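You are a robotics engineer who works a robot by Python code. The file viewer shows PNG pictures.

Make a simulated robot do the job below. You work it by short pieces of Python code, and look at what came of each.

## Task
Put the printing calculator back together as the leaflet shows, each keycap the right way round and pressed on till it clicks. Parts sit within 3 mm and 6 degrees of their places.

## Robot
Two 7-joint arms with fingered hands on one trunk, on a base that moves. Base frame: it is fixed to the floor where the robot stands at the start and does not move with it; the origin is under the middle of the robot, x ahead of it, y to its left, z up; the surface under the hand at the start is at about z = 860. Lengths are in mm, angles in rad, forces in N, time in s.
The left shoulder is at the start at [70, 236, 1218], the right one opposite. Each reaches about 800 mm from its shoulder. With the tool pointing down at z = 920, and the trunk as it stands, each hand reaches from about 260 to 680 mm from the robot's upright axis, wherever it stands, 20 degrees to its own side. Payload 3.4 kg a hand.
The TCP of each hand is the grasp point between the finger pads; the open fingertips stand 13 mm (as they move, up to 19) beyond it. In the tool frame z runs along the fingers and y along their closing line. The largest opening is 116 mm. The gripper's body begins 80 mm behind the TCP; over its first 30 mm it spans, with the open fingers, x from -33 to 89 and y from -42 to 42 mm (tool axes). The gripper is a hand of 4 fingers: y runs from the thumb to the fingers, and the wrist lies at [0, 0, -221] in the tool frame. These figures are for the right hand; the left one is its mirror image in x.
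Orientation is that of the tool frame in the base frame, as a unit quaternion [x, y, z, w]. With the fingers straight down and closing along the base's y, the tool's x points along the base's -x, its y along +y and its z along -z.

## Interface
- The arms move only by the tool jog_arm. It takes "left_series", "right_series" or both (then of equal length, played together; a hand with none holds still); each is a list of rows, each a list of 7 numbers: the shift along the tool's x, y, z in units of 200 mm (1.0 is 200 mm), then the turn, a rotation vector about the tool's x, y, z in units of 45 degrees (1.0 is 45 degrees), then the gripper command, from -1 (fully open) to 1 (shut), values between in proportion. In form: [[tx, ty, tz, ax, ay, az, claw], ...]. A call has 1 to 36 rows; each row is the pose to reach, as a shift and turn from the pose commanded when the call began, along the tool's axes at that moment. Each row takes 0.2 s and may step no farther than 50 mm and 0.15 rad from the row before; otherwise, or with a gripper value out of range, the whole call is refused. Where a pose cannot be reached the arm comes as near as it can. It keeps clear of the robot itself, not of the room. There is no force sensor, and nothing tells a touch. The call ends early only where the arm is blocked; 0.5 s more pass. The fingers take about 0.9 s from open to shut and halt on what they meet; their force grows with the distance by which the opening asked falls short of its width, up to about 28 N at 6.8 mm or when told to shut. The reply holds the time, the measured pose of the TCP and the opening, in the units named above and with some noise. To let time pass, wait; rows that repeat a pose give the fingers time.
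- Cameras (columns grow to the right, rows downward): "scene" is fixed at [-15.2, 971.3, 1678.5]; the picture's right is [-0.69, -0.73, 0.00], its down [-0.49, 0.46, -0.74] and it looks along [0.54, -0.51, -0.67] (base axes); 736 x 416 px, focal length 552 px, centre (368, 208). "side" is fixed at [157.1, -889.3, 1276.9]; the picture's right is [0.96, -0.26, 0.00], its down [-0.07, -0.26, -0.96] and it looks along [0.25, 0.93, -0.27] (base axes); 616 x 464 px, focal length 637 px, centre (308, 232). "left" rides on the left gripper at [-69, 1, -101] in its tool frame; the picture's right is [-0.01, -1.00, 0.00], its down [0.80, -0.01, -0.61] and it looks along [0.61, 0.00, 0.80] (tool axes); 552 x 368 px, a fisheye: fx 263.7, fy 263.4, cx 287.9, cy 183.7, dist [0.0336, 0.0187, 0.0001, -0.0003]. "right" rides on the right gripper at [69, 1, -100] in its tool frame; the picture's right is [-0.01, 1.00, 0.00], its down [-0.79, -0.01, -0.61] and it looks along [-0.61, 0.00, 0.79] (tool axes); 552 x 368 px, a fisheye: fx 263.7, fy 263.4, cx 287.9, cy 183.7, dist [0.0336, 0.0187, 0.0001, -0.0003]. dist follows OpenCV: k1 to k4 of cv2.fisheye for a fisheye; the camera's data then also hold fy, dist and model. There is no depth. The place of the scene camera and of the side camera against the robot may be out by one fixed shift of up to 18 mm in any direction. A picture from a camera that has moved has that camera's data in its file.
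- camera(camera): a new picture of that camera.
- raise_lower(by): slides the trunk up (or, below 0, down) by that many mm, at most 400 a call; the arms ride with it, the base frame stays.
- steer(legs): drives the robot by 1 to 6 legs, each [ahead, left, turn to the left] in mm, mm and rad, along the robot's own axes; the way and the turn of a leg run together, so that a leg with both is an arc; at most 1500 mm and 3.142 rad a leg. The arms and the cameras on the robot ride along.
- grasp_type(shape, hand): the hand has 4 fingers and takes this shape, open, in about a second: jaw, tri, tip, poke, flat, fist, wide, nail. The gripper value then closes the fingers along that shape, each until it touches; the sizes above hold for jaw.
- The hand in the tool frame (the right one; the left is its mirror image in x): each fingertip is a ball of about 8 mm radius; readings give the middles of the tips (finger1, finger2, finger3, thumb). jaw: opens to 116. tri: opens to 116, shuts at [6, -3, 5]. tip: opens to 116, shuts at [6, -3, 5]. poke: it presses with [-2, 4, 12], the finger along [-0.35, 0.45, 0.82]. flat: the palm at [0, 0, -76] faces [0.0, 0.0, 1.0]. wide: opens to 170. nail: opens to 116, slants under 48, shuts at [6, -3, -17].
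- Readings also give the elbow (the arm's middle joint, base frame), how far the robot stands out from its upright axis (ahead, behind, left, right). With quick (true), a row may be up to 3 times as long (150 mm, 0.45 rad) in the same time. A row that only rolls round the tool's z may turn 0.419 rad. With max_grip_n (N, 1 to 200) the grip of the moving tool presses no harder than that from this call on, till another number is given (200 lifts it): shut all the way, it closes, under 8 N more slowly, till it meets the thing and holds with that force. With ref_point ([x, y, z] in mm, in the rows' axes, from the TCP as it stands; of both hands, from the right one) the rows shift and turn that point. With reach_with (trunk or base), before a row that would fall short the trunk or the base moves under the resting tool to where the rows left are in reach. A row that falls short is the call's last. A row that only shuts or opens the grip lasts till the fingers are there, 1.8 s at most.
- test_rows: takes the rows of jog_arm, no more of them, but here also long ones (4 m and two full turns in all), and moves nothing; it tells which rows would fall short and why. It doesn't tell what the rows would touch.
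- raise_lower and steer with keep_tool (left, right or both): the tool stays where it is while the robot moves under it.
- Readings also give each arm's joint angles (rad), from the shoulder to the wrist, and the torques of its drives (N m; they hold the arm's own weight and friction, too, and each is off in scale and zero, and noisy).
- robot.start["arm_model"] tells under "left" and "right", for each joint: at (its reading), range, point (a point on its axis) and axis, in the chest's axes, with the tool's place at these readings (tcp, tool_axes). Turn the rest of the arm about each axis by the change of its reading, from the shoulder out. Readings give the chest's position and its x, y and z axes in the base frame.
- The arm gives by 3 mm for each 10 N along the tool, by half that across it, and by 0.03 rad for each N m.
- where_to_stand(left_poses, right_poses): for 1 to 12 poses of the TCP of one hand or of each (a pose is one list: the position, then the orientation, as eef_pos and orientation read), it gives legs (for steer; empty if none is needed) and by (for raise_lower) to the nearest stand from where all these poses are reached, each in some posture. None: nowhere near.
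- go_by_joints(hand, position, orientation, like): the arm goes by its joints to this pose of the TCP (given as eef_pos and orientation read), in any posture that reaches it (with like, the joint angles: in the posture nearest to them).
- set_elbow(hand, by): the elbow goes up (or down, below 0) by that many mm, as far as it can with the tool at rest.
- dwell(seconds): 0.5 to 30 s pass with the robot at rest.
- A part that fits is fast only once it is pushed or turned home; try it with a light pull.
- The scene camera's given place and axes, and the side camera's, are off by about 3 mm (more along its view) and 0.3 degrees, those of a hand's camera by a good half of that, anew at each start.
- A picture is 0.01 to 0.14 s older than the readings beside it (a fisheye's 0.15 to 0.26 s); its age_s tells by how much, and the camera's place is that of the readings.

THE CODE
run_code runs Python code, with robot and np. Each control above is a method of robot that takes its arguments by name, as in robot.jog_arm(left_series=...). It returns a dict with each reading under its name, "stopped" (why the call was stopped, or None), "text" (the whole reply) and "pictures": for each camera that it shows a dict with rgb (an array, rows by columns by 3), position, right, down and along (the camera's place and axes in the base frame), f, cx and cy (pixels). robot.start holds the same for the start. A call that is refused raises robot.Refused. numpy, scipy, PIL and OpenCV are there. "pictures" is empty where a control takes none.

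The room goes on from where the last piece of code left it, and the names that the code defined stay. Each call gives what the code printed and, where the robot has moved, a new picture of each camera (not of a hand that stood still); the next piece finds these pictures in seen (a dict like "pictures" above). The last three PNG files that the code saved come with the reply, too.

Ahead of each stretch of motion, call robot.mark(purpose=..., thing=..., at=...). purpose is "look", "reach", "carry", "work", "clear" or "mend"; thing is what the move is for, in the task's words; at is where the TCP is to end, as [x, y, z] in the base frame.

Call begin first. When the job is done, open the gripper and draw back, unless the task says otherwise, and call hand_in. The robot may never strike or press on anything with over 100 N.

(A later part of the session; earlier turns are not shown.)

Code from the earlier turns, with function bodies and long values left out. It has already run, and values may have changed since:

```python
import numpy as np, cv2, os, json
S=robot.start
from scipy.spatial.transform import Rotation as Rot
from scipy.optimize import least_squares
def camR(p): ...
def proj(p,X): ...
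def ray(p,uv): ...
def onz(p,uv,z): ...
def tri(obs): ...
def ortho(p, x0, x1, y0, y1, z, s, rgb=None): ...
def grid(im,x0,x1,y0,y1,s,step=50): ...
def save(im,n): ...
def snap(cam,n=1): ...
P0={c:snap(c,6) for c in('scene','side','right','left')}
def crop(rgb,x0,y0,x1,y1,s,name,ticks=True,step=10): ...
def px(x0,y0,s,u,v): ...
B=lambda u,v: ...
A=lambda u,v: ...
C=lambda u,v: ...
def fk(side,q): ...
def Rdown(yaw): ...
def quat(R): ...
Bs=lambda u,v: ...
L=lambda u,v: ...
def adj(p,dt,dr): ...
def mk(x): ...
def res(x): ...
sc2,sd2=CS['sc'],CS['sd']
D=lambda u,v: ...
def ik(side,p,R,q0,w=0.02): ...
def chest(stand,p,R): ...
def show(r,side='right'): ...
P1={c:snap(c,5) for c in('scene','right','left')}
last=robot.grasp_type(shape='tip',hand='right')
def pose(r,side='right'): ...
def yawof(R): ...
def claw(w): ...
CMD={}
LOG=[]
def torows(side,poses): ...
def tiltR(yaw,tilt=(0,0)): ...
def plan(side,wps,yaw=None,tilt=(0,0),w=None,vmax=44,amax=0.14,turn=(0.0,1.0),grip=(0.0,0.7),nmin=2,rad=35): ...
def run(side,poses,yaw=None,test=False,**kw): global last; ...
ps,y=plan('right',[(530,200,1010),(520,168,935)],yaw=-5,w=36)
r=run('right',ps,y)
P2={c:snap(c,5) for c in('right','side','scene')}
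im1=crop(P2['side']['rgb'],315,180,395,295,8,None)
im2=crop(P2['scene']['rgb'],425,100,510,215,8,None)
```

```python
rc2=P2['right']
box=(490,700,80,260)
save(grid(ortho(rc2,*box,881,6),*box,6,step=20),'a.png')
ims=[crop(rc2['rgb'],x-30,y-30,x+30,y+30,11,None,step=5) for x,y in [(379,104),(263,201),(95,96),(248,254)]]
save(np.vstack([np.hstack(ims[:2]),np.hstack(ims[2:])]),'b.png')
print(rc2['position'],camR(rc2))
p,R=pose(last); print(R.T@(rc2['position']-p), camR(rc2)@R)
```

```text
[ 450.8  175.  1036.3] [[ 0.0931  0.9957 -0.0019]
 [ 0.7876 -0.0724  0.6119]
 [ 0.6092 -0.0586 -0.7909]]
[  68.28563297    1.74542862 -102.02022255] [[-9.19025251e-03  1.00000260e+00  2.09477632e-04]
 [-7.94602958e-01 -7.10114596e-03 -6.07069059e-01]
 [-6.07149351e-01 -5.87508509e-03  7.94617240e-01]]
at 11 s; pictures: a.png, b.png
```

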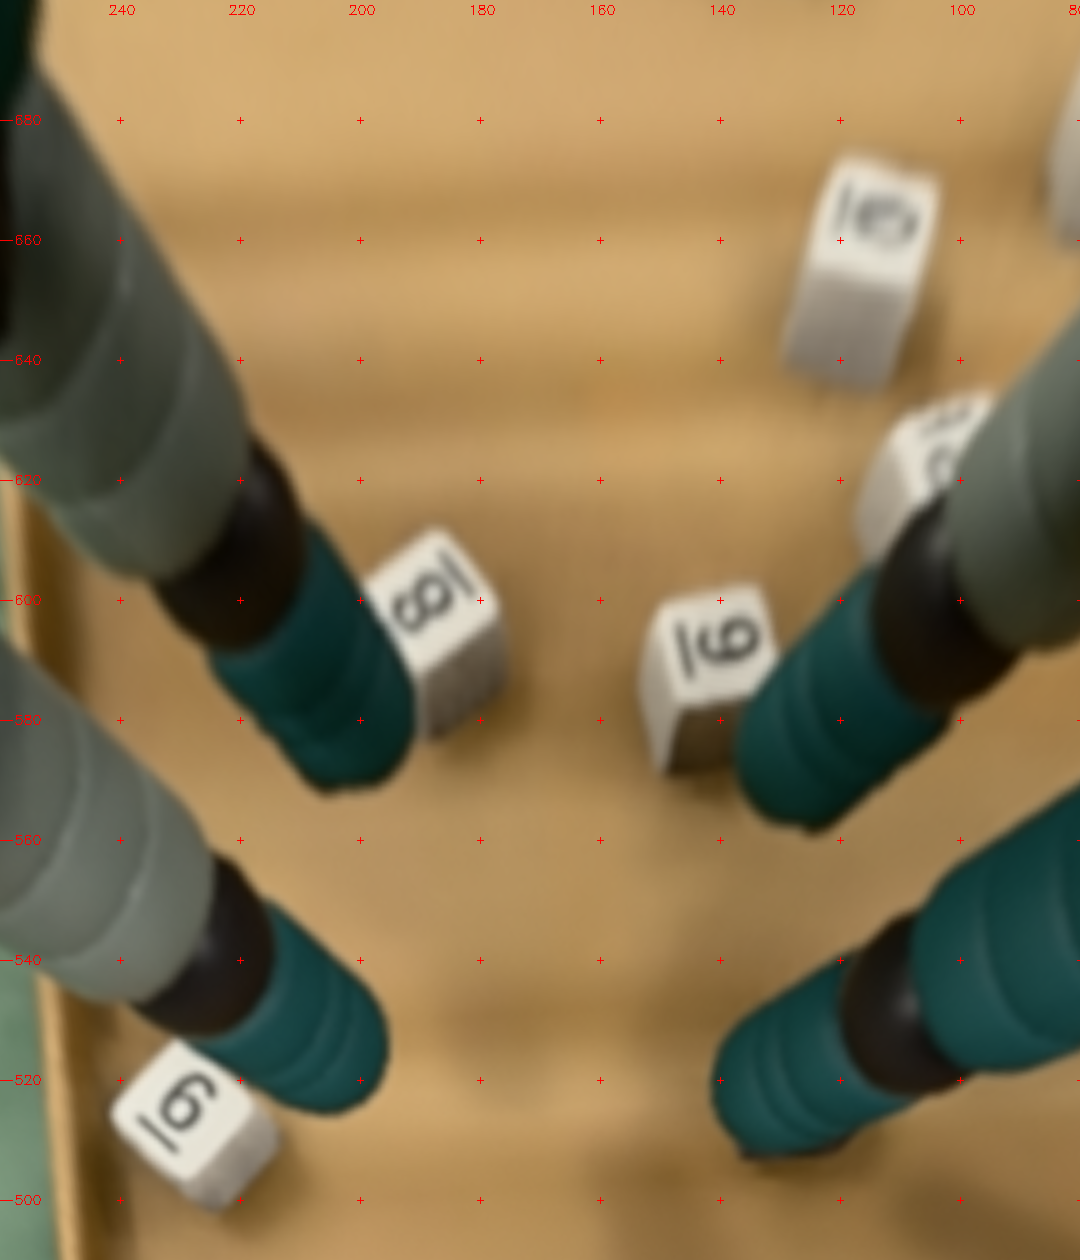

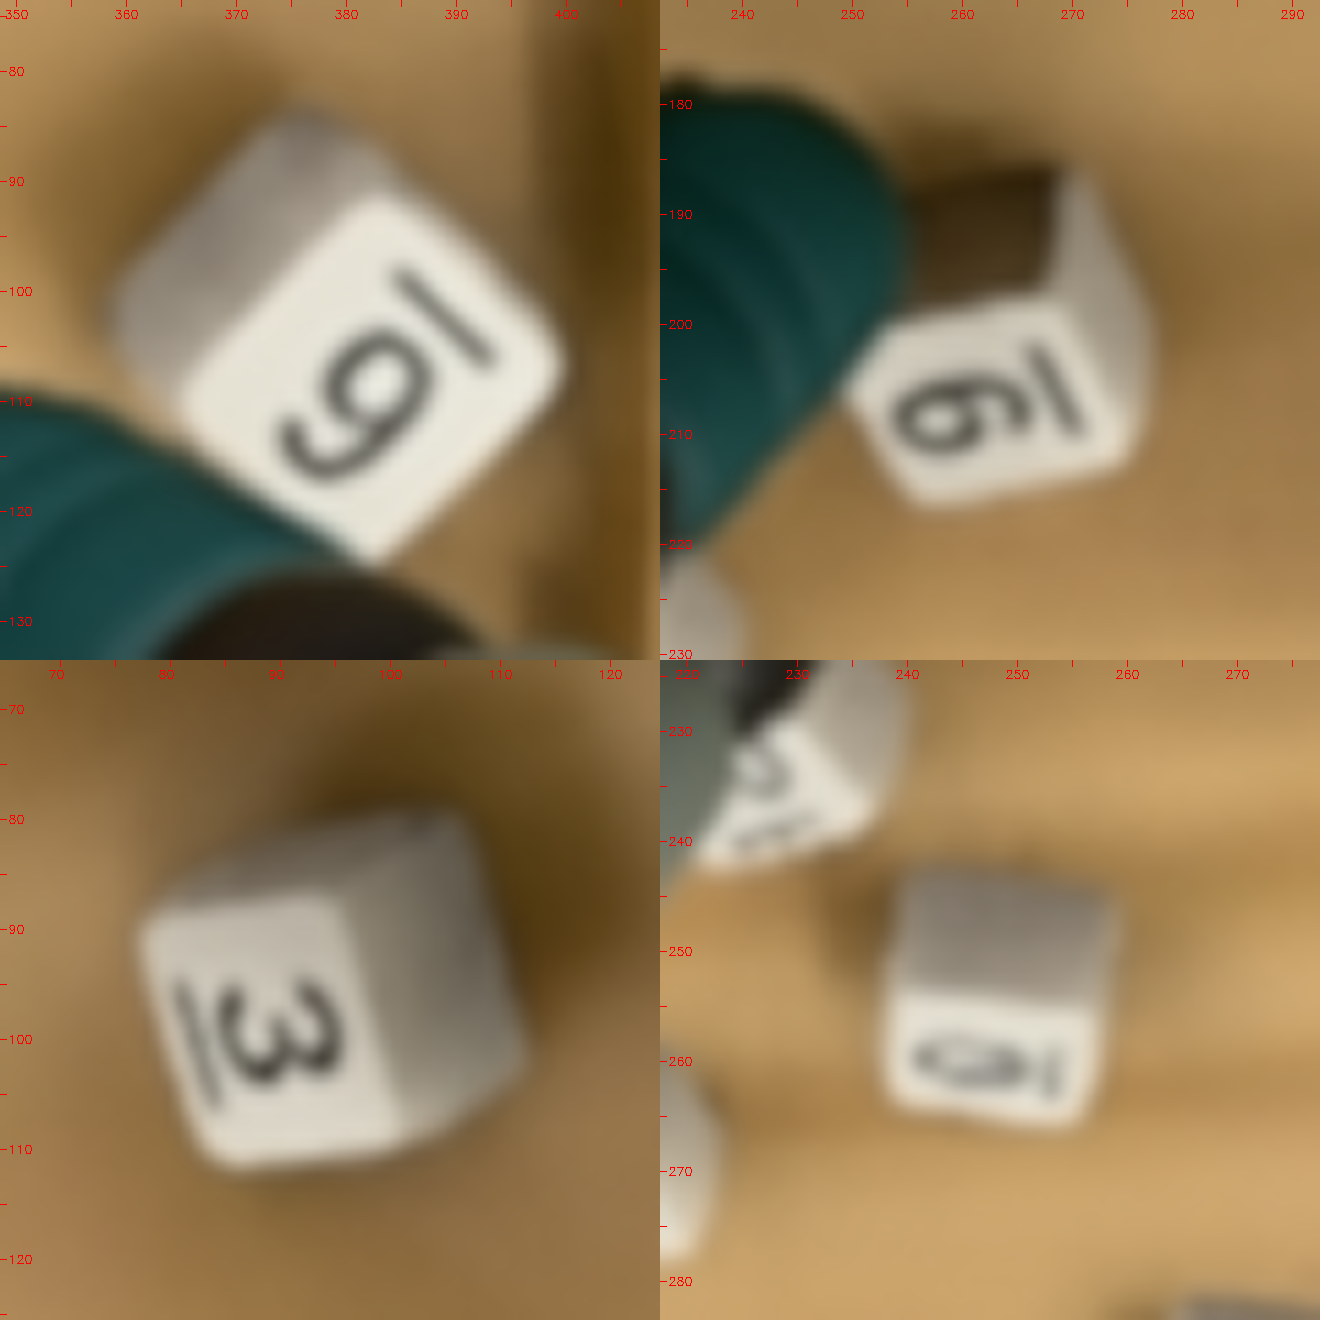

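```python
def sq(c,yaw,w,z):
    a=np.radians(yaw); R=np.array([[np.cos(a),-np.sin(a)],[np.sin(a),np.cos(a)]])
    return np.c_[np.array([[1,1],[1,-1],[-1,-1],[-1,1]])*w/2@R.T+c[:2],np.full(4,z)]
def fitcap(p,tops,bots,c0,yaw0,zt=881):
    def f(x):
        T=proj(p,sq(x[:2],x[2],x[3],zt));Bm=proj(p,sq(x[:2],x[2],x[4],zt-x[5]))
        r=[]
        for u in tops: d=T-u; r.append(d[np.argmin((d**2).sum(1))])
        for u in bots: d=Bm-u; r.append(d[np.argmin((d**2).sum(1))])
        return np.concatenate(r)
    o=least_squares(f,[*c0,yaw0,18,20,14]); return o.x.round(2),np.abs(o.fun).max().round(2)
f3=lambda u,v:np.array(px(65,66,11,u,v-660)); f0=lambda u,v:np.array(px(218,224,11,u-660,v-660)); f6=lambda u,v:np.array(px(349,74,11,u,v)); f9=lambda u,v:np.array(px(233,171,11,u-660,v))
print(fitcap(rc2,[f3(133,915),f3(337,888),f3(405,1158),f3(207,1172)],[f3(462,805),f3(535,1075)],(481,29),-5))
print(fitcap(rc2,[f0(880,988),f0(1108,1008),f0(1085,1135),f0(880,1110)],[f0(898,855),f0(1122,892)],(662,113),-12))
print(fitcap(rc2,[f6(378,180),f6(582,362),f6(165,410)],[f6(300,88),f6(92,308)],(516,229),-45))
print(fitcap(rc2,[f9(1063,298),f9(1142,465),f9(915,515)],[f9(1068,158),f9(1160,325)],(592,140),12))
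# fingertips as seen against their readings
p,R=pose(last); T=np.array(last['right_fingertips'])@R.T+p
im=crop(rc2['rgb'],200,90,380,240,7,None)
for t in T:
    d=t-rc2['position']; d/=np.linalg.norm(d); a=np.cross(d,[0,0,1]); a/=np.linalg.norm(a); b=np.cross(d,a)
    th=np.linspace(0,2*np.pi,40); uv=proj(rc2,t+8*(np.outer(np.cos(th),a)+np.outer(np.sin(th),b)))
    cv2.polylines(im,[((uv-[200,90]+.5)*7-.5).round().astype(np.int32)],True,(255,0,0),1)
save(im,'a.png')
```

```text
(array([481.97,  29.52,  -7.44,  18.21,  19.56,  14.4 ]), np.float64(0.55))
(array([663.23, 114.01, -14.82,  19.91,  20.87,  14.06]), np.float64(0.4))
(array([515.13, 230.  , -40.92,  18.22,  19.11,  16.27]), np.float64(0.37))
(array([592.98, 140.69,  12.21,  17.8 ,  18.27,  15.81]), np.float64(0.67))
at 11 s; pictures: a.png
```

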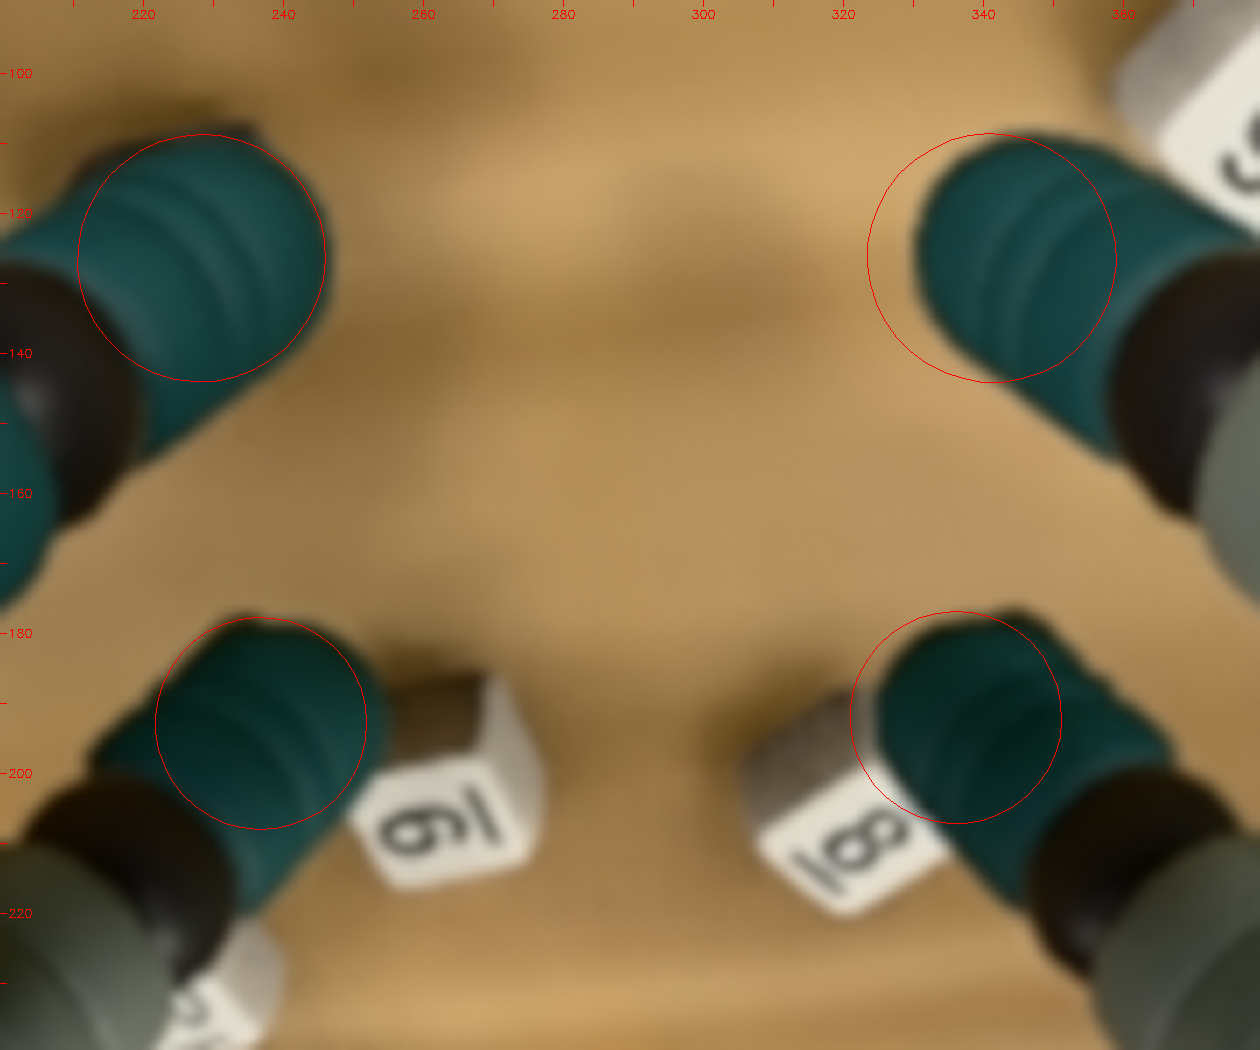

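```python
from scipy.ndimage import map_coordinates, gaussian_filter
for nm,pp,rr in [('start',P0['right'],S),('P2',P2['right'],last)]:
    p,R=pose(rr); print(nm,(R.T@(pp['position']-p)).round(2),(camR(pp)@R).round(4).tolist())
print(seen['right']['position'],camR(seen['right']),P1['right']['position'])
def samp(im,uv):
    if im.ndim==2: return map_coordinates(im,[uv[:,1],uv[:,0]],order=1,mode='nearest')
    return np.stack([map_coordinates(im[...,k],[uv[:,1],uv[:,0]],order=1,mode='nearest') for k in range(3)],1)
def arcpts(rgb,c,r,a0,a1,n=14):
    g=rgb[...,0].astype(np.float32); out=[]
    for a in np.radians(np.linspace(a0,a1,n)):
        t=np.arange(r-6,r+6,0.1); uv=np.array(c)+np.outer(t,[np.cos(a),np.sin(a)]); v=samp(g,uv)
        d=np.gradient(gaussian_filter(v,5)); out.append(uv[np.argmax(d)])
    return np.array(out)
toolcam=lambda dt:dict(P2['right'],position=np.array([69,1,-100.])+dt,right=CR0[0],down=CR0[1],along=CR0[2])
p,R=pose(S); CR0=camR(P0['right'])@R; p,R=pose(last); CR0=(CR0+camR(P2['right'])@R)/2; u,s_,vt=np.linalg.svd(CR0); CR0=u@vt
arcs=[(P2['right']['rgb'],(349,126),18,130,290,(19,25.7,5)),(P2['right']['rgb'],(229,126),18,-50,50,(19,-25.7,5)),
      (P2['right']['rgb'],(340,193),15,200,250,(-19,25.7,5)),(P2['right']['rgb'],(240,193),15,-80,-30,(-19,-25.7,5))]
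def ballfit(rgb,c,r,a0,a1,dist):
    E=arcpts(rgb,c,r,a0,a1); tc=toolcam(0); d=ray(tc,E)
    o=least_squares(lambda x:(np.arccos(d@ray(tc,x)[0])-np.arcsin(8/dist))*264,c); return o.x,np.abs(o.fun).max()
for rgb,c,r,a0,a1,T in arcs:
    dist=np.linalg.norm(np.array(T)-[69,1,-100]); x,e=ballfit(rgb,c,r,a0,a1,dist); print(T,x.round(1),round(e,2),proj(toolcam(0),T).round(1))
for rgb,c,r,a0,a1,T in [(P1['right']['rgb'],(431,131),15,170,330,(19,66,5)),(P1['right']['rgb'],(148,131),15,-140,20,(19,-66,5)),(P1['right']['rgb'],(412,192),13,170,290,(-19,66,5)),(P1['right']['rgb'],(167,193),13,-110,20,(-19,-66,5))]:
    dist=np.linalg.norm(np.array(T)-[69,1,-100]); x,e=ballfit(rgb,c,r,a0,a1,dist); print(T,x.round(1),round(e,2),proj(toolcam(0),T).round(1))
crop(rc2['rgb'],340,20,460,200,6,'a.png')
print('tray corner top',tri([(sc2,B(1103,736)),(sd2,A(402,594))]),'bottom',tri([(sc2,B(1103,752)),(sd2,A(402,632))]))
print('far corner top',tri([(sc2,B(330,292)),(sd2,Bs(820,25))]))
```

```text
start [  68.6    -0.7  -100.16] [[-0.0101, 1.0, -0.0001], [-0.7939, -0.0079, -0.6081], [-0.6079, -0.006, 0.794]]
P2 [  68.29    1.75 -102.02] [[-0.0092, 1.0, 0.0002], [-0.7946, -0.0071, -0.6071], [-0.6071, -0.0059, 0.7946]]
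[ 450.8  175.  1036.3] [[ 0.0931  0.9957 -0.0019]
 [ 0.7876 -0.0724  0.6119]
 [ 0.6092 -0.0586 -0.7909]] [ 488.   356.8 1241.4]
(19, 25.7, 5) [348.1 126.4] 0.38 [[344.8 129. ]]
(19, -25.7, 5) [229.1 127.1] 0.15 [[228.9 130. ]]
(-19, 25.7, 5) [339.5 192.7] 0.16 [[336.7 195. ]]
(-19, -25.7, 5) [239.8 193.5] 0.14 [[238.7 195.7]]
(19, 66, 5) [430.2 129.5] 1.52 [[426.  131.9]]
(19, -66, 5) [147.5 132.2] 0.39 [[148.7 134.4]]
(-19, 66, 5) [411.2 191.9] 0.25 [[407.3 193.9]]
(-19, -66, 5) [168.1 193.9] 0.38 [[168.7 195.6]]
tray corner top (array([361.0390494 , 240.10286   , 874.37505391]), [array([-0.3, -0.4]), array([-0.4,  0.2])]) bottom (array([360.58897044, 237.18519421, 862.86816485]), [array([-0.2, -0.2]), array([-0.2,  0.1])])
far corner top (array([794.77729757, 270.85298408, 875.63320123]), [array([-0. , -0.1]), array([-0. ,  0.1])])
at 11 s; pictures: a.png
```

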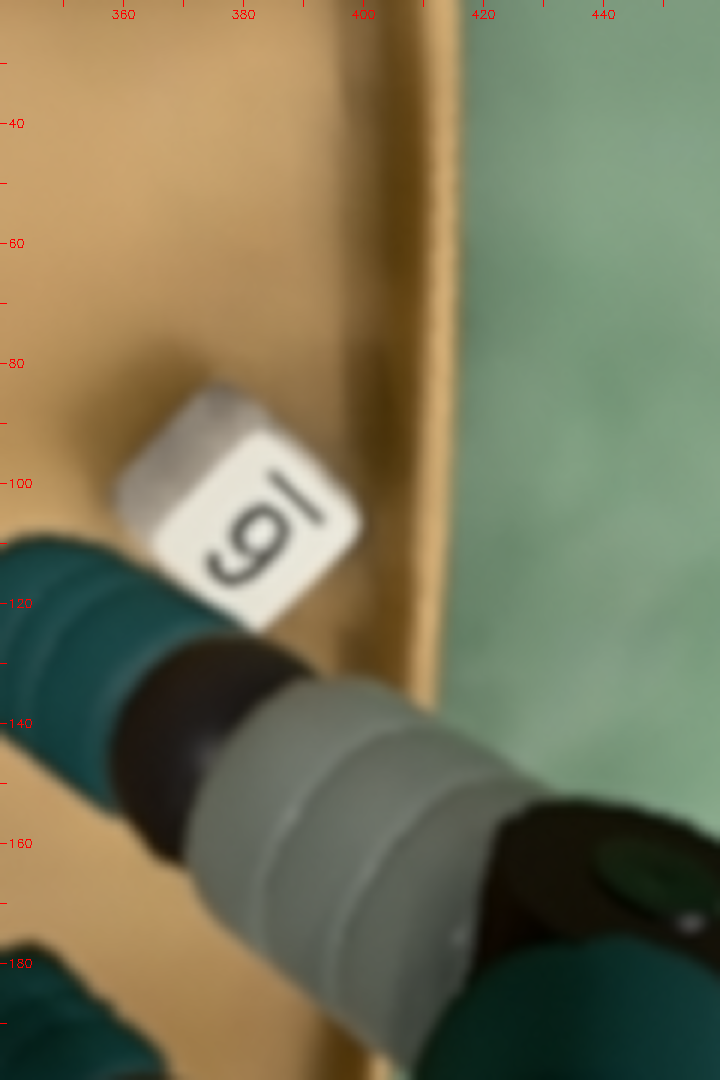

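```python
obsT=[((19,25.7,5),(348.1,126.4)),((19,-25.7,5),(229.1,127.1)),((-19,25.7,5),(339.5,192.7)),((-19,-25.7,5),(239.8,193.5)),((19,-66,5),(147.5,132.2)),((-19,66,5),(411.2,191.9)),((-19,-66,5),(168.1,193.9)),((19,66,5),(430.5,130.5))]
def f(x):
    tc=adj(toolcam(np.zeros(3)),x[:3],x[3:6])
    return np.r_[np.concatenate([(proj(tc,T)[0]-u)/0.5 for T,u in obsT]),x[3:6]/0.003]
o=least_squares(f,np.zeros(6)); print(o.x.round(4),(o.fun[:16]*.5).round(1))
TC={'right':adj(toolcam(np.zeros(3)),o.x[:3],o.x[3:6])}
print(TC['right']['position'])
def camat(p,R,rgb=None,side='right'):
    t=TC[side]; q=dict(t); q['position']=p+R@t['position']
    for k in('right','down','along'): q[k]=R@t[k]
    q['rgb']=rgb; return q
def toolfrompic(pic,side='right'):
    R=camR(pic).T@CR0; u,s_,vt=np.linalg.svd(R); R=u@vt
    return np.array(pic['position'])-R@np.array([68.7,0.5,-101.3]),R
def look(n=3,side='right'):
    """still pictures of the hand camera, with the calibrated mount on the mean of the readings"""
    pic=snap(side,n); p1,R1=toolfrompic(pic); p2,R2=pose(last,side)
    p=(p1+p2)/2; R=Rot.from_matrix([R1,R2]).mean().as_matrix()
    q=camat(p,R,pic['rgb'],side); q['tcp']=p; q['R']=R; return q
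def capscore(q,g,c,yaw,zt,w=18.0,skip=()):
    a=np.radians(yaw); R=np.array([[np.cos(a),-np.sin(a)],[np.sin(a),np.cos(a)]]); t=np.linspace(-6.5,6.5,14); s=0
    for i,nv in enumerate([(1,0),(0,1),(-1,0),(0,-1)]):
        if i in skip: continue
        nv=np.array(nv,float); tv=np.array([-nv[1],nv[0]])
        A_=(nv*(w/2-0.6)+np.outer(t,tv))@R.T+c; B_=(nv*(w/2+0.6)+np.outer(t,tv))@R.T+c
        va=samp(g,proj(q,np.c_[A_,np.full(14,zt)])); vb=samp(g,proj(q,np.c_[B_,np.full(14,zt)]))
        s+=np.sqrt(np.linalg.norm((va-vb).mean(0))+1)
    return s
from scipy.optimize import minimize
def findcap(q,c,yaw,zt=881,w=18.0,rng=3,skip=()):
    g=q['rgb'].astype(np.float32); best=[]
    for dx in np.arange(-rng,rng+.1,1.):
        for dy in np.arange(-rng,rng+.1,1.):
            for da in(-6,0,6): best.append((capscore(q,g,np.array(c)+[dx,dy],yaw+da,zt,w,skip),c[0]+dx,c[1]+dy,yaw+da))
    b=max(best); o=minimize(lambda x:-capscore(q,g,x[:2],x[2],zt,w,skip),b[1:],method='Nelder-Mead',options=dict(initial_simplex=np.array(b[1:])+np.vstack([np.zeros(3),np.diag([.6,.6,2])]),xatol=.02,fatol=1e-3))
    return o.x
def capview(q,x,zt=881,w=18.0,s=12,half=22,label=''):
    box=(x[0]-half,x[0]+half,x[1]-half,x[1]+half); im=np.clip(ortho(q,*box,zt,s),0,255).astype(np.uint8).copy()
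    tp=lambda P:np.c_[(box[3]-P[:,1])*s,(box[1]-P[:,0])*s].round().astype(np.int32)
    cv2.polylines(im,[tp(sq(np.array(x[:2]),x[2],w,0))],True,(255,0,0),1)
    a=np.radians(x[2]); P=np.array([x[:2]+np.array([np.cos(a),np.sin(a)])*k for k in(9,14)]); P=tp(P); cv2.arrowedLine(im,tuple(map(int,P[0])),tuple(map(int,P[1])),(255,0,0),1,tipLength=.3)
    cv2.putText(im,label,(4,16),0,0.5,(255,255,0),1)
    return im
q2=look(4)
K={'6':(515,230,-41),'9':(593,141,-78),'3':(482,29.5,83),'0':(663,114,-105),'8':(601,186,128),'7':(687,67,0),'1':(737,127,70)}
ims=[]
for k,v in K.items():
    x=findcap(q2,v[:2],v[2]); print(k,x.round(1)); ims.append(capview(q2,x,s=7,label=k))
ims.append(ims[0]*0)
save(np.vstack([np.hstack(ims[:4]),np.hstack(ims[4:])]),'a.png')
```

```text
[-1.8492e+00 -8.5310e-01  1.8014e+00  7.0000e-04 -3.6000e-03  1.0000e-04] [-0.  -0.4  0.6 -0.1 -0.2  0.8 -0.3  0.7  0.2 -0.5 -0.4  0.6  0.1  0.3
 -0.2 -1.1]
[ 67.1508271    0.14691013 -98.19864742]
6 [515.6 227.4 -40. ]
9 [591.7 139.9 -78.3]
3 [483.1  31.2  83.2]
0 [ 661.1  113.9 -103.8]
8 [599.3 186.7 124.8]
7 [684.7  66.3  -2. ]
1 [736.3 126.4  71.8]
at 11 s; pictures: a.png
```

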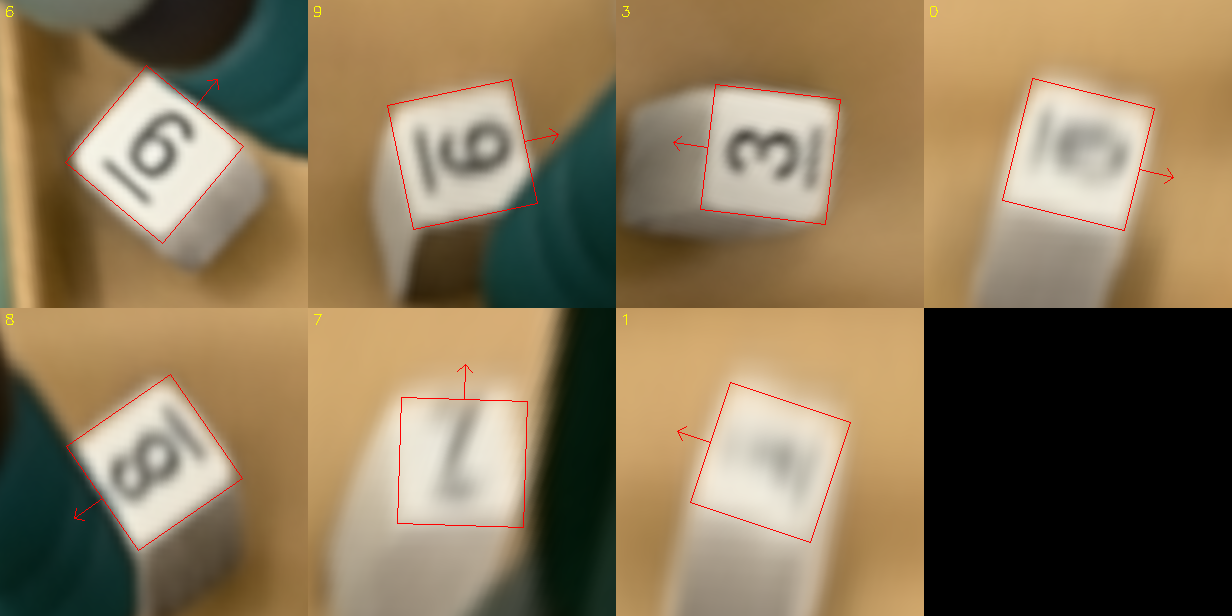

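```python
PP=np.array([-19.,0,5])
def Rt(yaw,th,ph=0): return Rdown(yaw)@Rot.from_euler('y',th,degrees=True).as_matrix()@Rot.from_euler('x',ph,degrees=True).as_matrix()
for s_ in CMD: CMD[s_]['th']=0.0
def trap(u,e=0.2):
    u=np.clip(u,0,1); v=1/(1-e)
    return np.where(u<e,v*u*u/(2*e),np.where(u>1-e,1-v*(1-u)**2/(2*e),v*(u-e/2)))
def pinch(side='right',pp=None):
    c=CMD[side]; return c['p']+c['R']@(PP if pp is None else pp)
def plan(side,wps,yaw=None,th=None,w=None,pp=None,vmax=44,amax=0.145,turn=(0.0,1.0),grip=(0.0,0.7),nmin=2,rad=35,ph=0):
    c=CMD[side]; pp=PP if pp is None else np.array(pp,float); P=[c['p']+c['R']@pp]+[np.array(x,float) for x in wps]
    pts=[P[0]]
    for i in range(1,len(P)-1):
        a,b=P[i-1]-P[i],P[i+1]-P[i]; la,lb=np.linalg.norm(a),np.linalg.norm(b)
        ra=min(rad,la*(0.7 if i==1 else .5)); rb=min(rad,lb*(0.7 if i==len(P)-2 else .5))
        A_,B_=P[i]+a/la*ra,P[i]+b/lb*rb
        for u in np.linspace(0,1,12): pts.append((1-u)**2*A_+2*u*(1-u)*P[i]+u*u*B_)
    pts.append(P[-1]); pts=np.array(pts)
    d=np.r_[0,np.cumsum(np.linalg.norm(np.diff(pts,axis=0),axis=1)+1e-6)]
    y0,t0=c['yaw'],c['th']; y1=y0 if yaw is None else yaw; t1=t0 if th is None else th
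    res0=Rot.from_matrix(Rt(y0,t0).T@c['R']).as_rotvec(); res1=res0 if yaw is None else np.radians([ph,0,0])
    c0=c['c']; c1=c0 if w is None else claw(w)
    for n in range(nmin,200):
        u=np.arange(0,n+1)/n; s=trap(u,0.25)*d[-1]
        X=np.stack([np.interp(s,d,pts[:,k]) for k in range(3)],1)
        f=trap((u-turn[0])/(turn[1]-turn[0]),0.1)
        Rs=[Rt(y0+(y1-y0)*g,t0+(t1-t0)*g)@Rot.from_rotvec(res0+(res1-res0)*g).as_matrix() for g in f]
        T=np.array([x-R@pp for x,R in zip(X,Rs)])
        if np.linalg.norm(np.diff(T,axis=0),axis=1).max()<=vmax and max(Rot.from_matrix(Rs[i].T@Rs[i+1]).magnitude() for i in range(n))<=amax: break
    g=np.clip((u-grip[0])/(grip[1]-grip[0]),0,1)
    cl=c0+(c1-c0)*g
    if abs(c1-c0)*58*np.diff(g).max()<4: cl=np.where(u>grip[0],c1,c0)   # small changes in one step
    else:
        for i in range(1,n+1):
            if abs(cl[i]-cl[i-1])*58<4 and cl[i]!=c1: cl[i]=cl[i-1]
            if abs(c1-cl[i])*58<4: cl[i]=c1
    return [(T[i],Rs[i],cl[i]) for i in range(1,n+1)],(y1,t1)
def run(side,poses,yt=None,test=False,**kw):
    global last
    rows=torows(side,poses)
    if test:
        t=robot.test_rows(**{side+'_series':rows})['text']; return t.split('\n'+side+' fingertips')[0]
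    assert len(rows)<=36,len(rows)
    r=robot.jog_arm(**{side+'_series':rows},**kw); last=r
    c=CMD[side]
    if r['stopped'] or 'short' in r['text']:
        print('!!',r['stopped'],r['text'][-400:])
        c['p'],c['R']=pose(r,side); y=yawof(c['R']); c['yaw']=y+360*round(((c['yaw'] if yt is None else yt[0])-y)/360); c['c']=poses[-1][2]
        c['th']=float(np.degrees(np.arcsin(c['R'][2,0])))
    else:
        c['p'],c['R'],c['c']=np.array(poses[-1][0],float),poses[-1][1],poses[-1][2]
        if yt is not None: c['yaw'],c['th']=yt
    p,R=pose(r,side)
    print('t %.1f rows %d tcp'%(r['time_s'],len(rows)),p,'err',(p-c['p']).round(1),'rot err',np.degrees(Rot.from_matrix(R@c['R'].T).as_rotvec()).round(2),'w',r[side+'_width'],'chest z',r['chest position'][2])
    LOG.append(dict({k:v for k,v in r.items() if k not in('pictures','text')},cmd=dict(c),side=side))
    return r
def go(side,wps,kw={},**k):
    ps,yt=plan(side,wps,**k); t=run(side,ps,yt,test=True)
    if 'every row is in reach' not in t: print('NOT MOVED:',t); return None
    return run(side,ps,yt,**kw)
def tcpfor(P,yaw,th,pp=None): return [round(float(v),1) for v in np.array(P)-Rt(yaw,th)@(PP if pp is None else pp)]
TH=25
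robot.mark(purpose='reach',thing='keycap 9',at=tcpfor((591.7,139.9,877.5),-78.3,TH))
r=go('right',[(591.7,139.9,905)],yaw=-78.3,th=TH,w=28); show(r)
q=look(); x=findcap(q,(591.7,139.9),-78.3); print(x.round(2),'pinch',(q['tcp']+q['R']@PP).round(2),yawof(q['R']))
save(capview(q,x,half=40),'a.png')
```

```text
t 13.8 rows 11 tcp [588.4 153.9 918.4] err [-0.2 -0.8  0.8] rot err [-0.21 -0.02  0.27] w 27.5 chest z 1217.8
t 13.8 stop None pos [588.4, 153.9, 918.4] q [0.615, 0.759, 0.135, -0.167] w 27.5 
 tips [[18.8, 22.1, 3.5], [-18.8, 21.4, 4.1], [-18.7, -22.6, 3.8], [19.3, -22.7, 5.1]] 
 joints [1.234, 1.002, -1.41, 1.522, 1.815, -1.3, 0.274] chest [83.0, 364.5, 1217.8]
[593.68 140.87 -77.91] pinch [591.1  139.78 905.45] -78.00995261542836
at 14 s; pictures: scene, right, side, a.png
```

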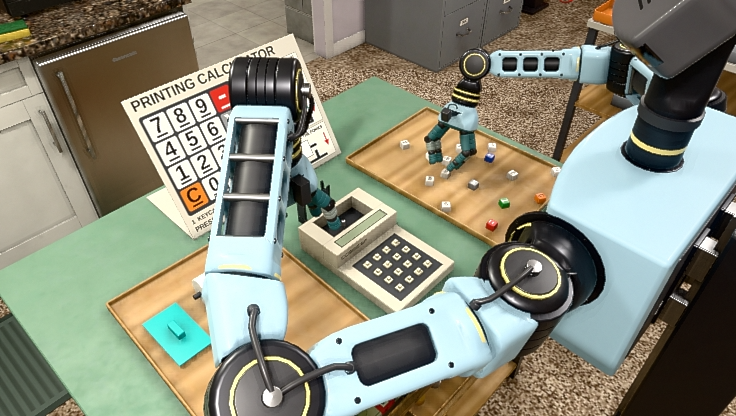

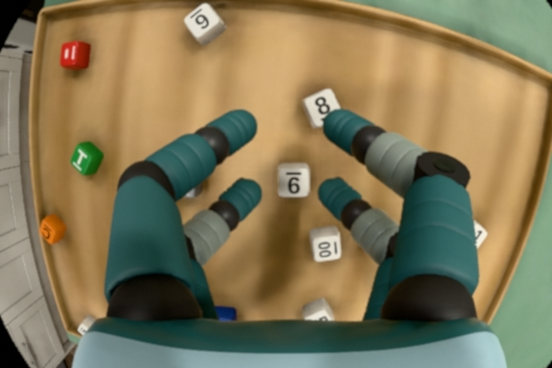

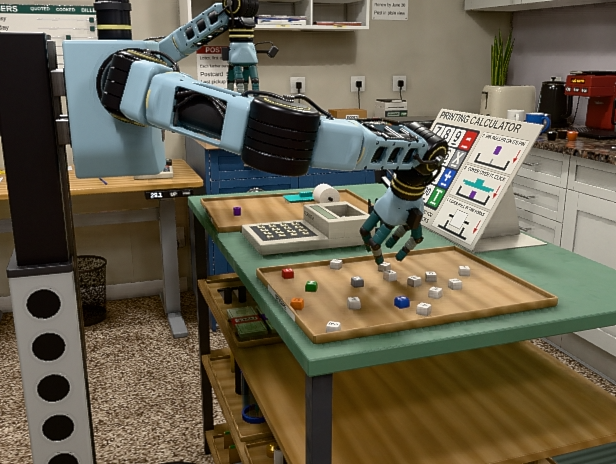

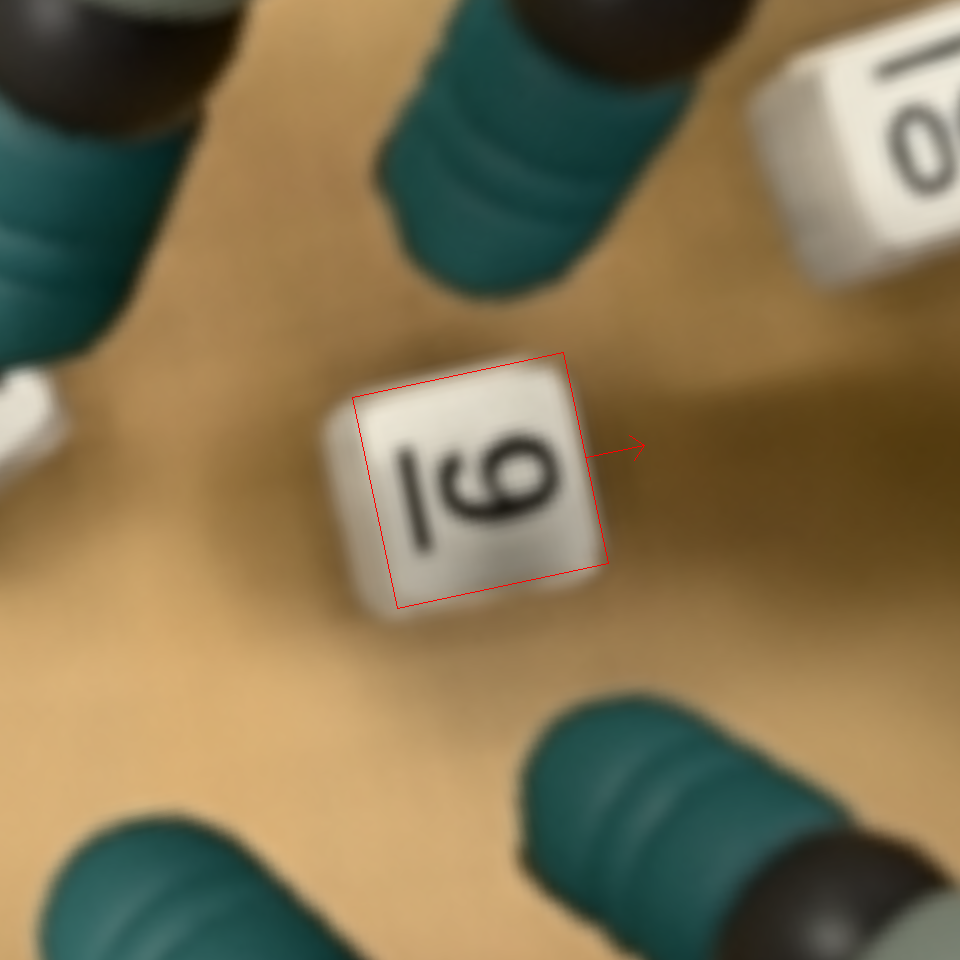

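```python
q3=q
K.update({'00':(623,100,-160),'T':(437,124,-115),'-':(413,201,-90),'C':(387,52,0)})
ims=[]
for k in ['9','6','8','00','T','-','C','0']:
    v=K[k]
    best=None
    if k in('T','-','C'):
        cand=[findcap(q3,v[:2],a,zt=880,rng=4) for a in (0,18,36,54,72)]
        x=max(cand,key=lambda x:capscore(q3,q3['rgb'],x[:2],x[2],880))
    else: x=findcap(q3,v[:2],v[2],zt=880)
    print(k,x.round(1)); ims.append(capview(q3,x,zt=880,s=7,label=k))
    if k in('9','6','8'):
        x2=findcap(q2,v[:2],v[2],zt=880)
        print('   ',tri([(q2,proj(q2,[*x2[:2],880])[0]),(q3,proj(q3,[*x[:2],880])[0])]))
save(np.vstack([np.hstack(ims[:4]),np.hstack(ims[4:])]),'a.png')
def glyph(q,x,zt):
    box=(x[0]-7.5,x[0]+7.5,x[1]-7.5,x[1]+7.5); im=ortho(q,*box,zt,10).mean(2); return (im-im.mean())/im.std()
for k in('9','6','8'):
    sc_=[]
    for zt in np.arange(876,885,.5):
        x=findcap(q3,K[k][:2],K[k][2],zt=880,rng=2) if zt==876 else x
        c=onz(q3,proj(q3,[*x[:2],880]),zt)[0]
        a=ortho(q3,c[0]-6,c[0]+6,c[1]-6,c[1]+6,zt,10).mean(2); b=ortho(q2,c[0]-9,c[0]+9,c[1]-9,c[1]+9,zt,10).mean(2)
        m=cv2.matchTemplate(b.astype(np.float32),a.astype(np.float32),cv2.TM_CCOEFF_NORMED); i,j=np.unravel_index(m.argmax(),m.shape)
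        sc_.append((zt,(30-i)/10,(30-j)/10))
    print(k,sc_[::2])
```

```text
9 [593.8 140.6 -77.9]
    (array([593.90876861, 139.78528351, 878.53773778]), [array([ 0.6, -0.1]), array([-0.2,  0.8])])
6 [518.  229.2 -42.1]
    (array([517.0818034 , 229.30360443, 877.60899264]), [array([1.1, 0.1]), array([-0.1,  1.1])])
8 [601.1 188.4 126.9]
    (array([601.17907347, 187.70296447, 879.12105017]), [array([ 1., -0.]), array([-0.3,  1.3])])
00 [ 623.9  101.7 -161.4]
T [437.8 124.8 -24.2]
- [414.9 202.6   9.1]
C [392.3  53.   57.3]
0 [ 664.2  113.  -122.2]
9 [(np.float64(876.0), np.float64(3.0), np.float64(-1.3)), (np.float64(877.0), np.float64(2.4), np.float64(-1.3)), (np.float64(878.0), np.float64(1.5), np.float64(-1.2)), (np.float64(879.0), np.float64(0.6), np.float64(-1.2)), (np.float64(880.0), np.float64(-0.2), np.float64(-1.2)), (np.float64(881.0), np.float64(-1.1), np.float64(-1.2)), (np.float64(882.0), np.float64(-2.0), np.float64(-1.2)), (np.float64(883.0), np.float64(-2.8), np.float64(-1.2)), (np.float64(884.0), np.float64(-3.0), np.float64(-1.2))]
6 [(np.float64(876.0), np.float64(2.1), np.float64(-1.5)), (np.float64(877.0), np.float64(1.2), np.float64(-1.5)), (np.float64(878.0), np.float64(0.4), np.float64(-1.5)), (np.float64(879.0), np.float64(-0.5), np.float64(-1.5)), (np.float64(880.0), np.float64(-1.3), np.float64(-1.5)), (np.float64(881.0), np.float64(-2.2), np.float64(-1.5)), (np.float64(882.0), np.float64(-3.0), np.float64(-1.5)), (np.float64(883.0), np.float64(-3.0), np.float64(-1.5)), (np.float64(884.0), np.float64(-1.8), np.float64(-3.0))]
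8 [(np.float64(876.0), np.float64(2.6), np.float64(-1.0)), (np.float64(877.0), np.float64(1.8), np.float64(-1.0)), (np.float64(878.0), np.float64(0.9), np.float64(-1.0)), (np.float64(879.0), np.float64(0.1), np.float64(-1.0)), (np.float64(880.0), np.float64(-0.8), np.float64(-1.0)), (np.float64(881.0), np.float64(-1.7), np.float64(-1.0)), (np.float64(882.0), np.float64(-2.5), np.float64(-1.0)), (np.float64(883.0), np.float64(-3.0), np.float64(-1.1)), (np.float64(884.0), np.float64(-3.0), np.float64(-1.3))]
at 14 s; pictures: a.png
```

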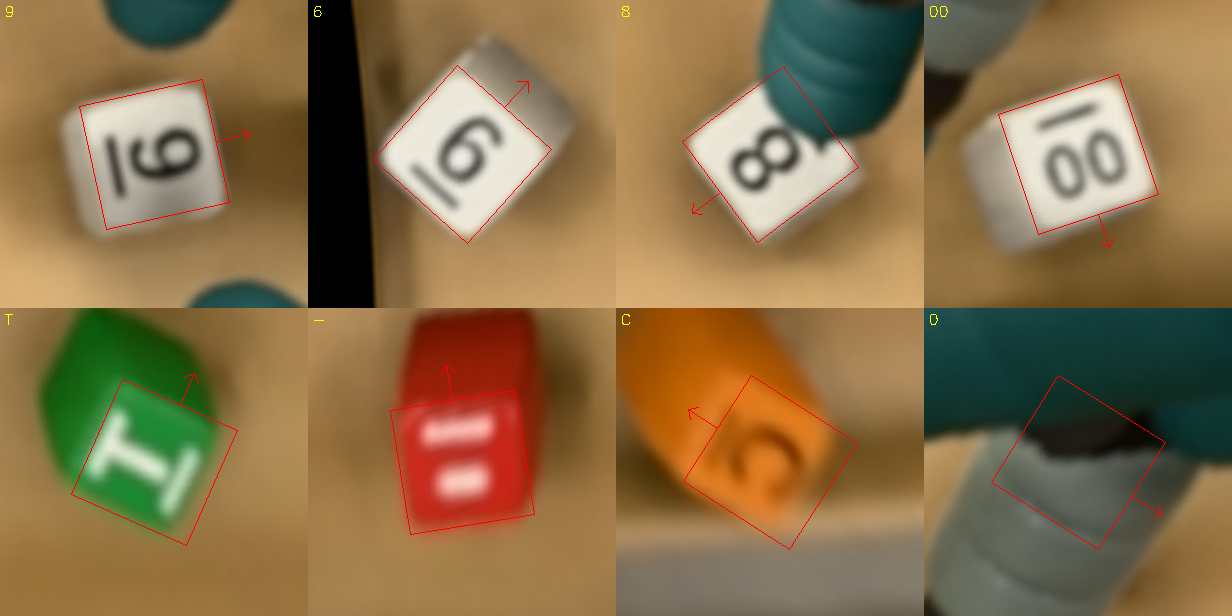

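```python
ZT=879.0
PP=np.array([-19.,0,4.2])
x=findcap(q3,(593.7,140.5),-78,zt=ZT); pm=q3['tcp']+q3['R']@PP; off=pinch()-pm; print(x,pm,off)
tgt=np.array([x[0]+off[0],x[1]+off[1],ZT-4])
ps,yt=plan('right',[tgt+[0,0,14],tgt],nmin=3,rad=10)
r=run('right',ps,yt); show(r)
q4=look(); x=findcap(q4,x[:2],x[2],zt=ZT); print(x.round(2),'pinch',(q4['tcp']+q4['R']@PP).round(2),yawof(q4['R']))
def grip(side,w,n=1,**kw):
    c=CMD[side]; return run(side,[(c['p'],c['R'],claw(w))]*n,**kw)
save(np.hstack([capview(q4,x,zt=ZT,half=30,s=10)]),'a.png')
```

```text
[593.94002499 140.38607748 -78.09794595] [591.17092855 139.44827562 906.17287191] [ 0.59763274  0.12065443 -0.44782568]
t 14.7 rows 3 tcp [589.8 156.  888.1] err [-1.6  0.4  1.3] rot err [-0.19 -0.03  0.36] w 27.5 chest z 1217.8
t 14.7 stop None pos [589.8, 156.0, 888.1] q [0.614, 0.759, 0.135, -0.167] w 27.5 
 tips [[18.8, 22.1, 3.5], [-18.8, 21.4, 4.1], [-18.7, -22.6, 3.8], [19.3, -22.7, 5.1]] 
 joints [1.18, 0.967, -1.419, 1.468, 1.798, -1.251, 0.234] chest [83.2, 364.5, 1217.8]
[592.98 142.45 -77.61] pinch [593.69 141.25 876.27] -77.94448879235196
at 15 s; pictures: scene, right, side, a.png
```

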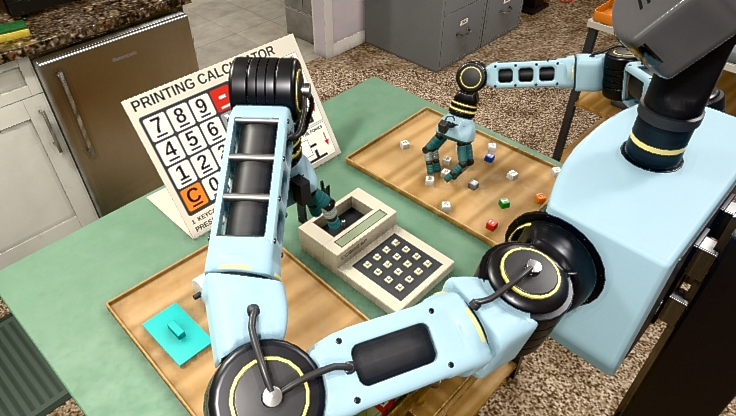

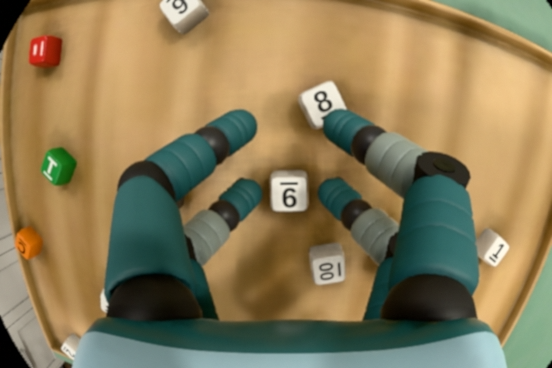

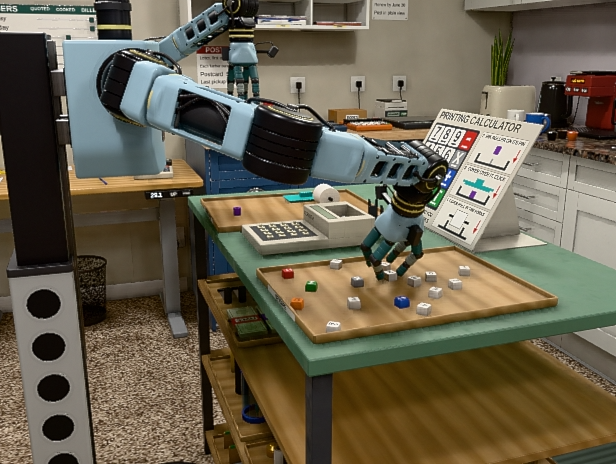

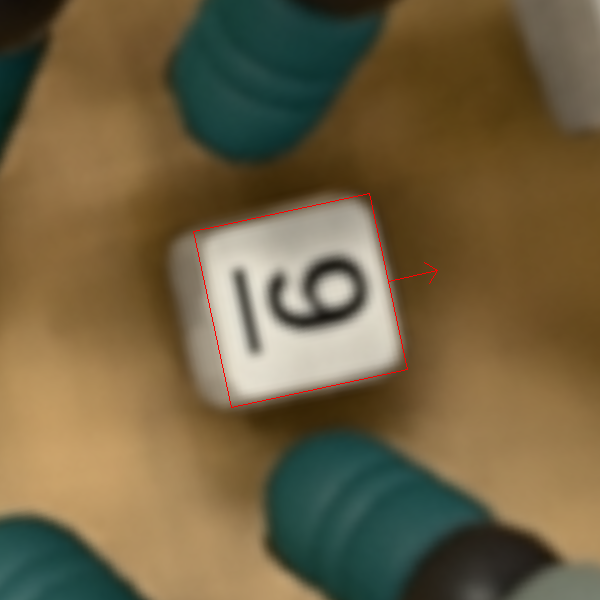

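```python
r=grip('right',13,max_grip_n=12); show(r)
q5=look(); x=findcap(q5,x[:2],x[2],zt=ZT); print(x.round(2),'pinch',(q5['tcp']+q5['R']@PP).round(2),yawof(q5['R']))
im=crop(q5['rgb'],220,90,360,240,6,None); im0=crop(q4['rgb'],220,90,360,240,6,None)
save(np.hstack([im0,im]),'a.png')
```

```text
t 16.0 rows 1 tcp [589.5 155.4 888.4] err [-1.9 -0.2  1.6] rot err [-0.35 -0.19  0.24] w 12.5 chest z 1217.9
t 16.0 stop None pos [589.5, 155.4, 888.4] q [0.615, 0.759, 0.135, -0.165] w 12.5 
 tips [[19.4, 11.8, 4.2], [-18.7, 15.6, 4.4], [-18.9, -15.5, 4.4], [19.4, -13.0, 4.4]] 
 joints [1.182, 0.969, -1.419, 1.468, 1.794, -1.251, 0.236] chest [82.6, 364.7, 1217.9]
[593.11 140.8  -76.61] pinch [593.26 140.56 875.93] -78.02039112558107
at 16 s; pictures: scene, right, side, a.png
```

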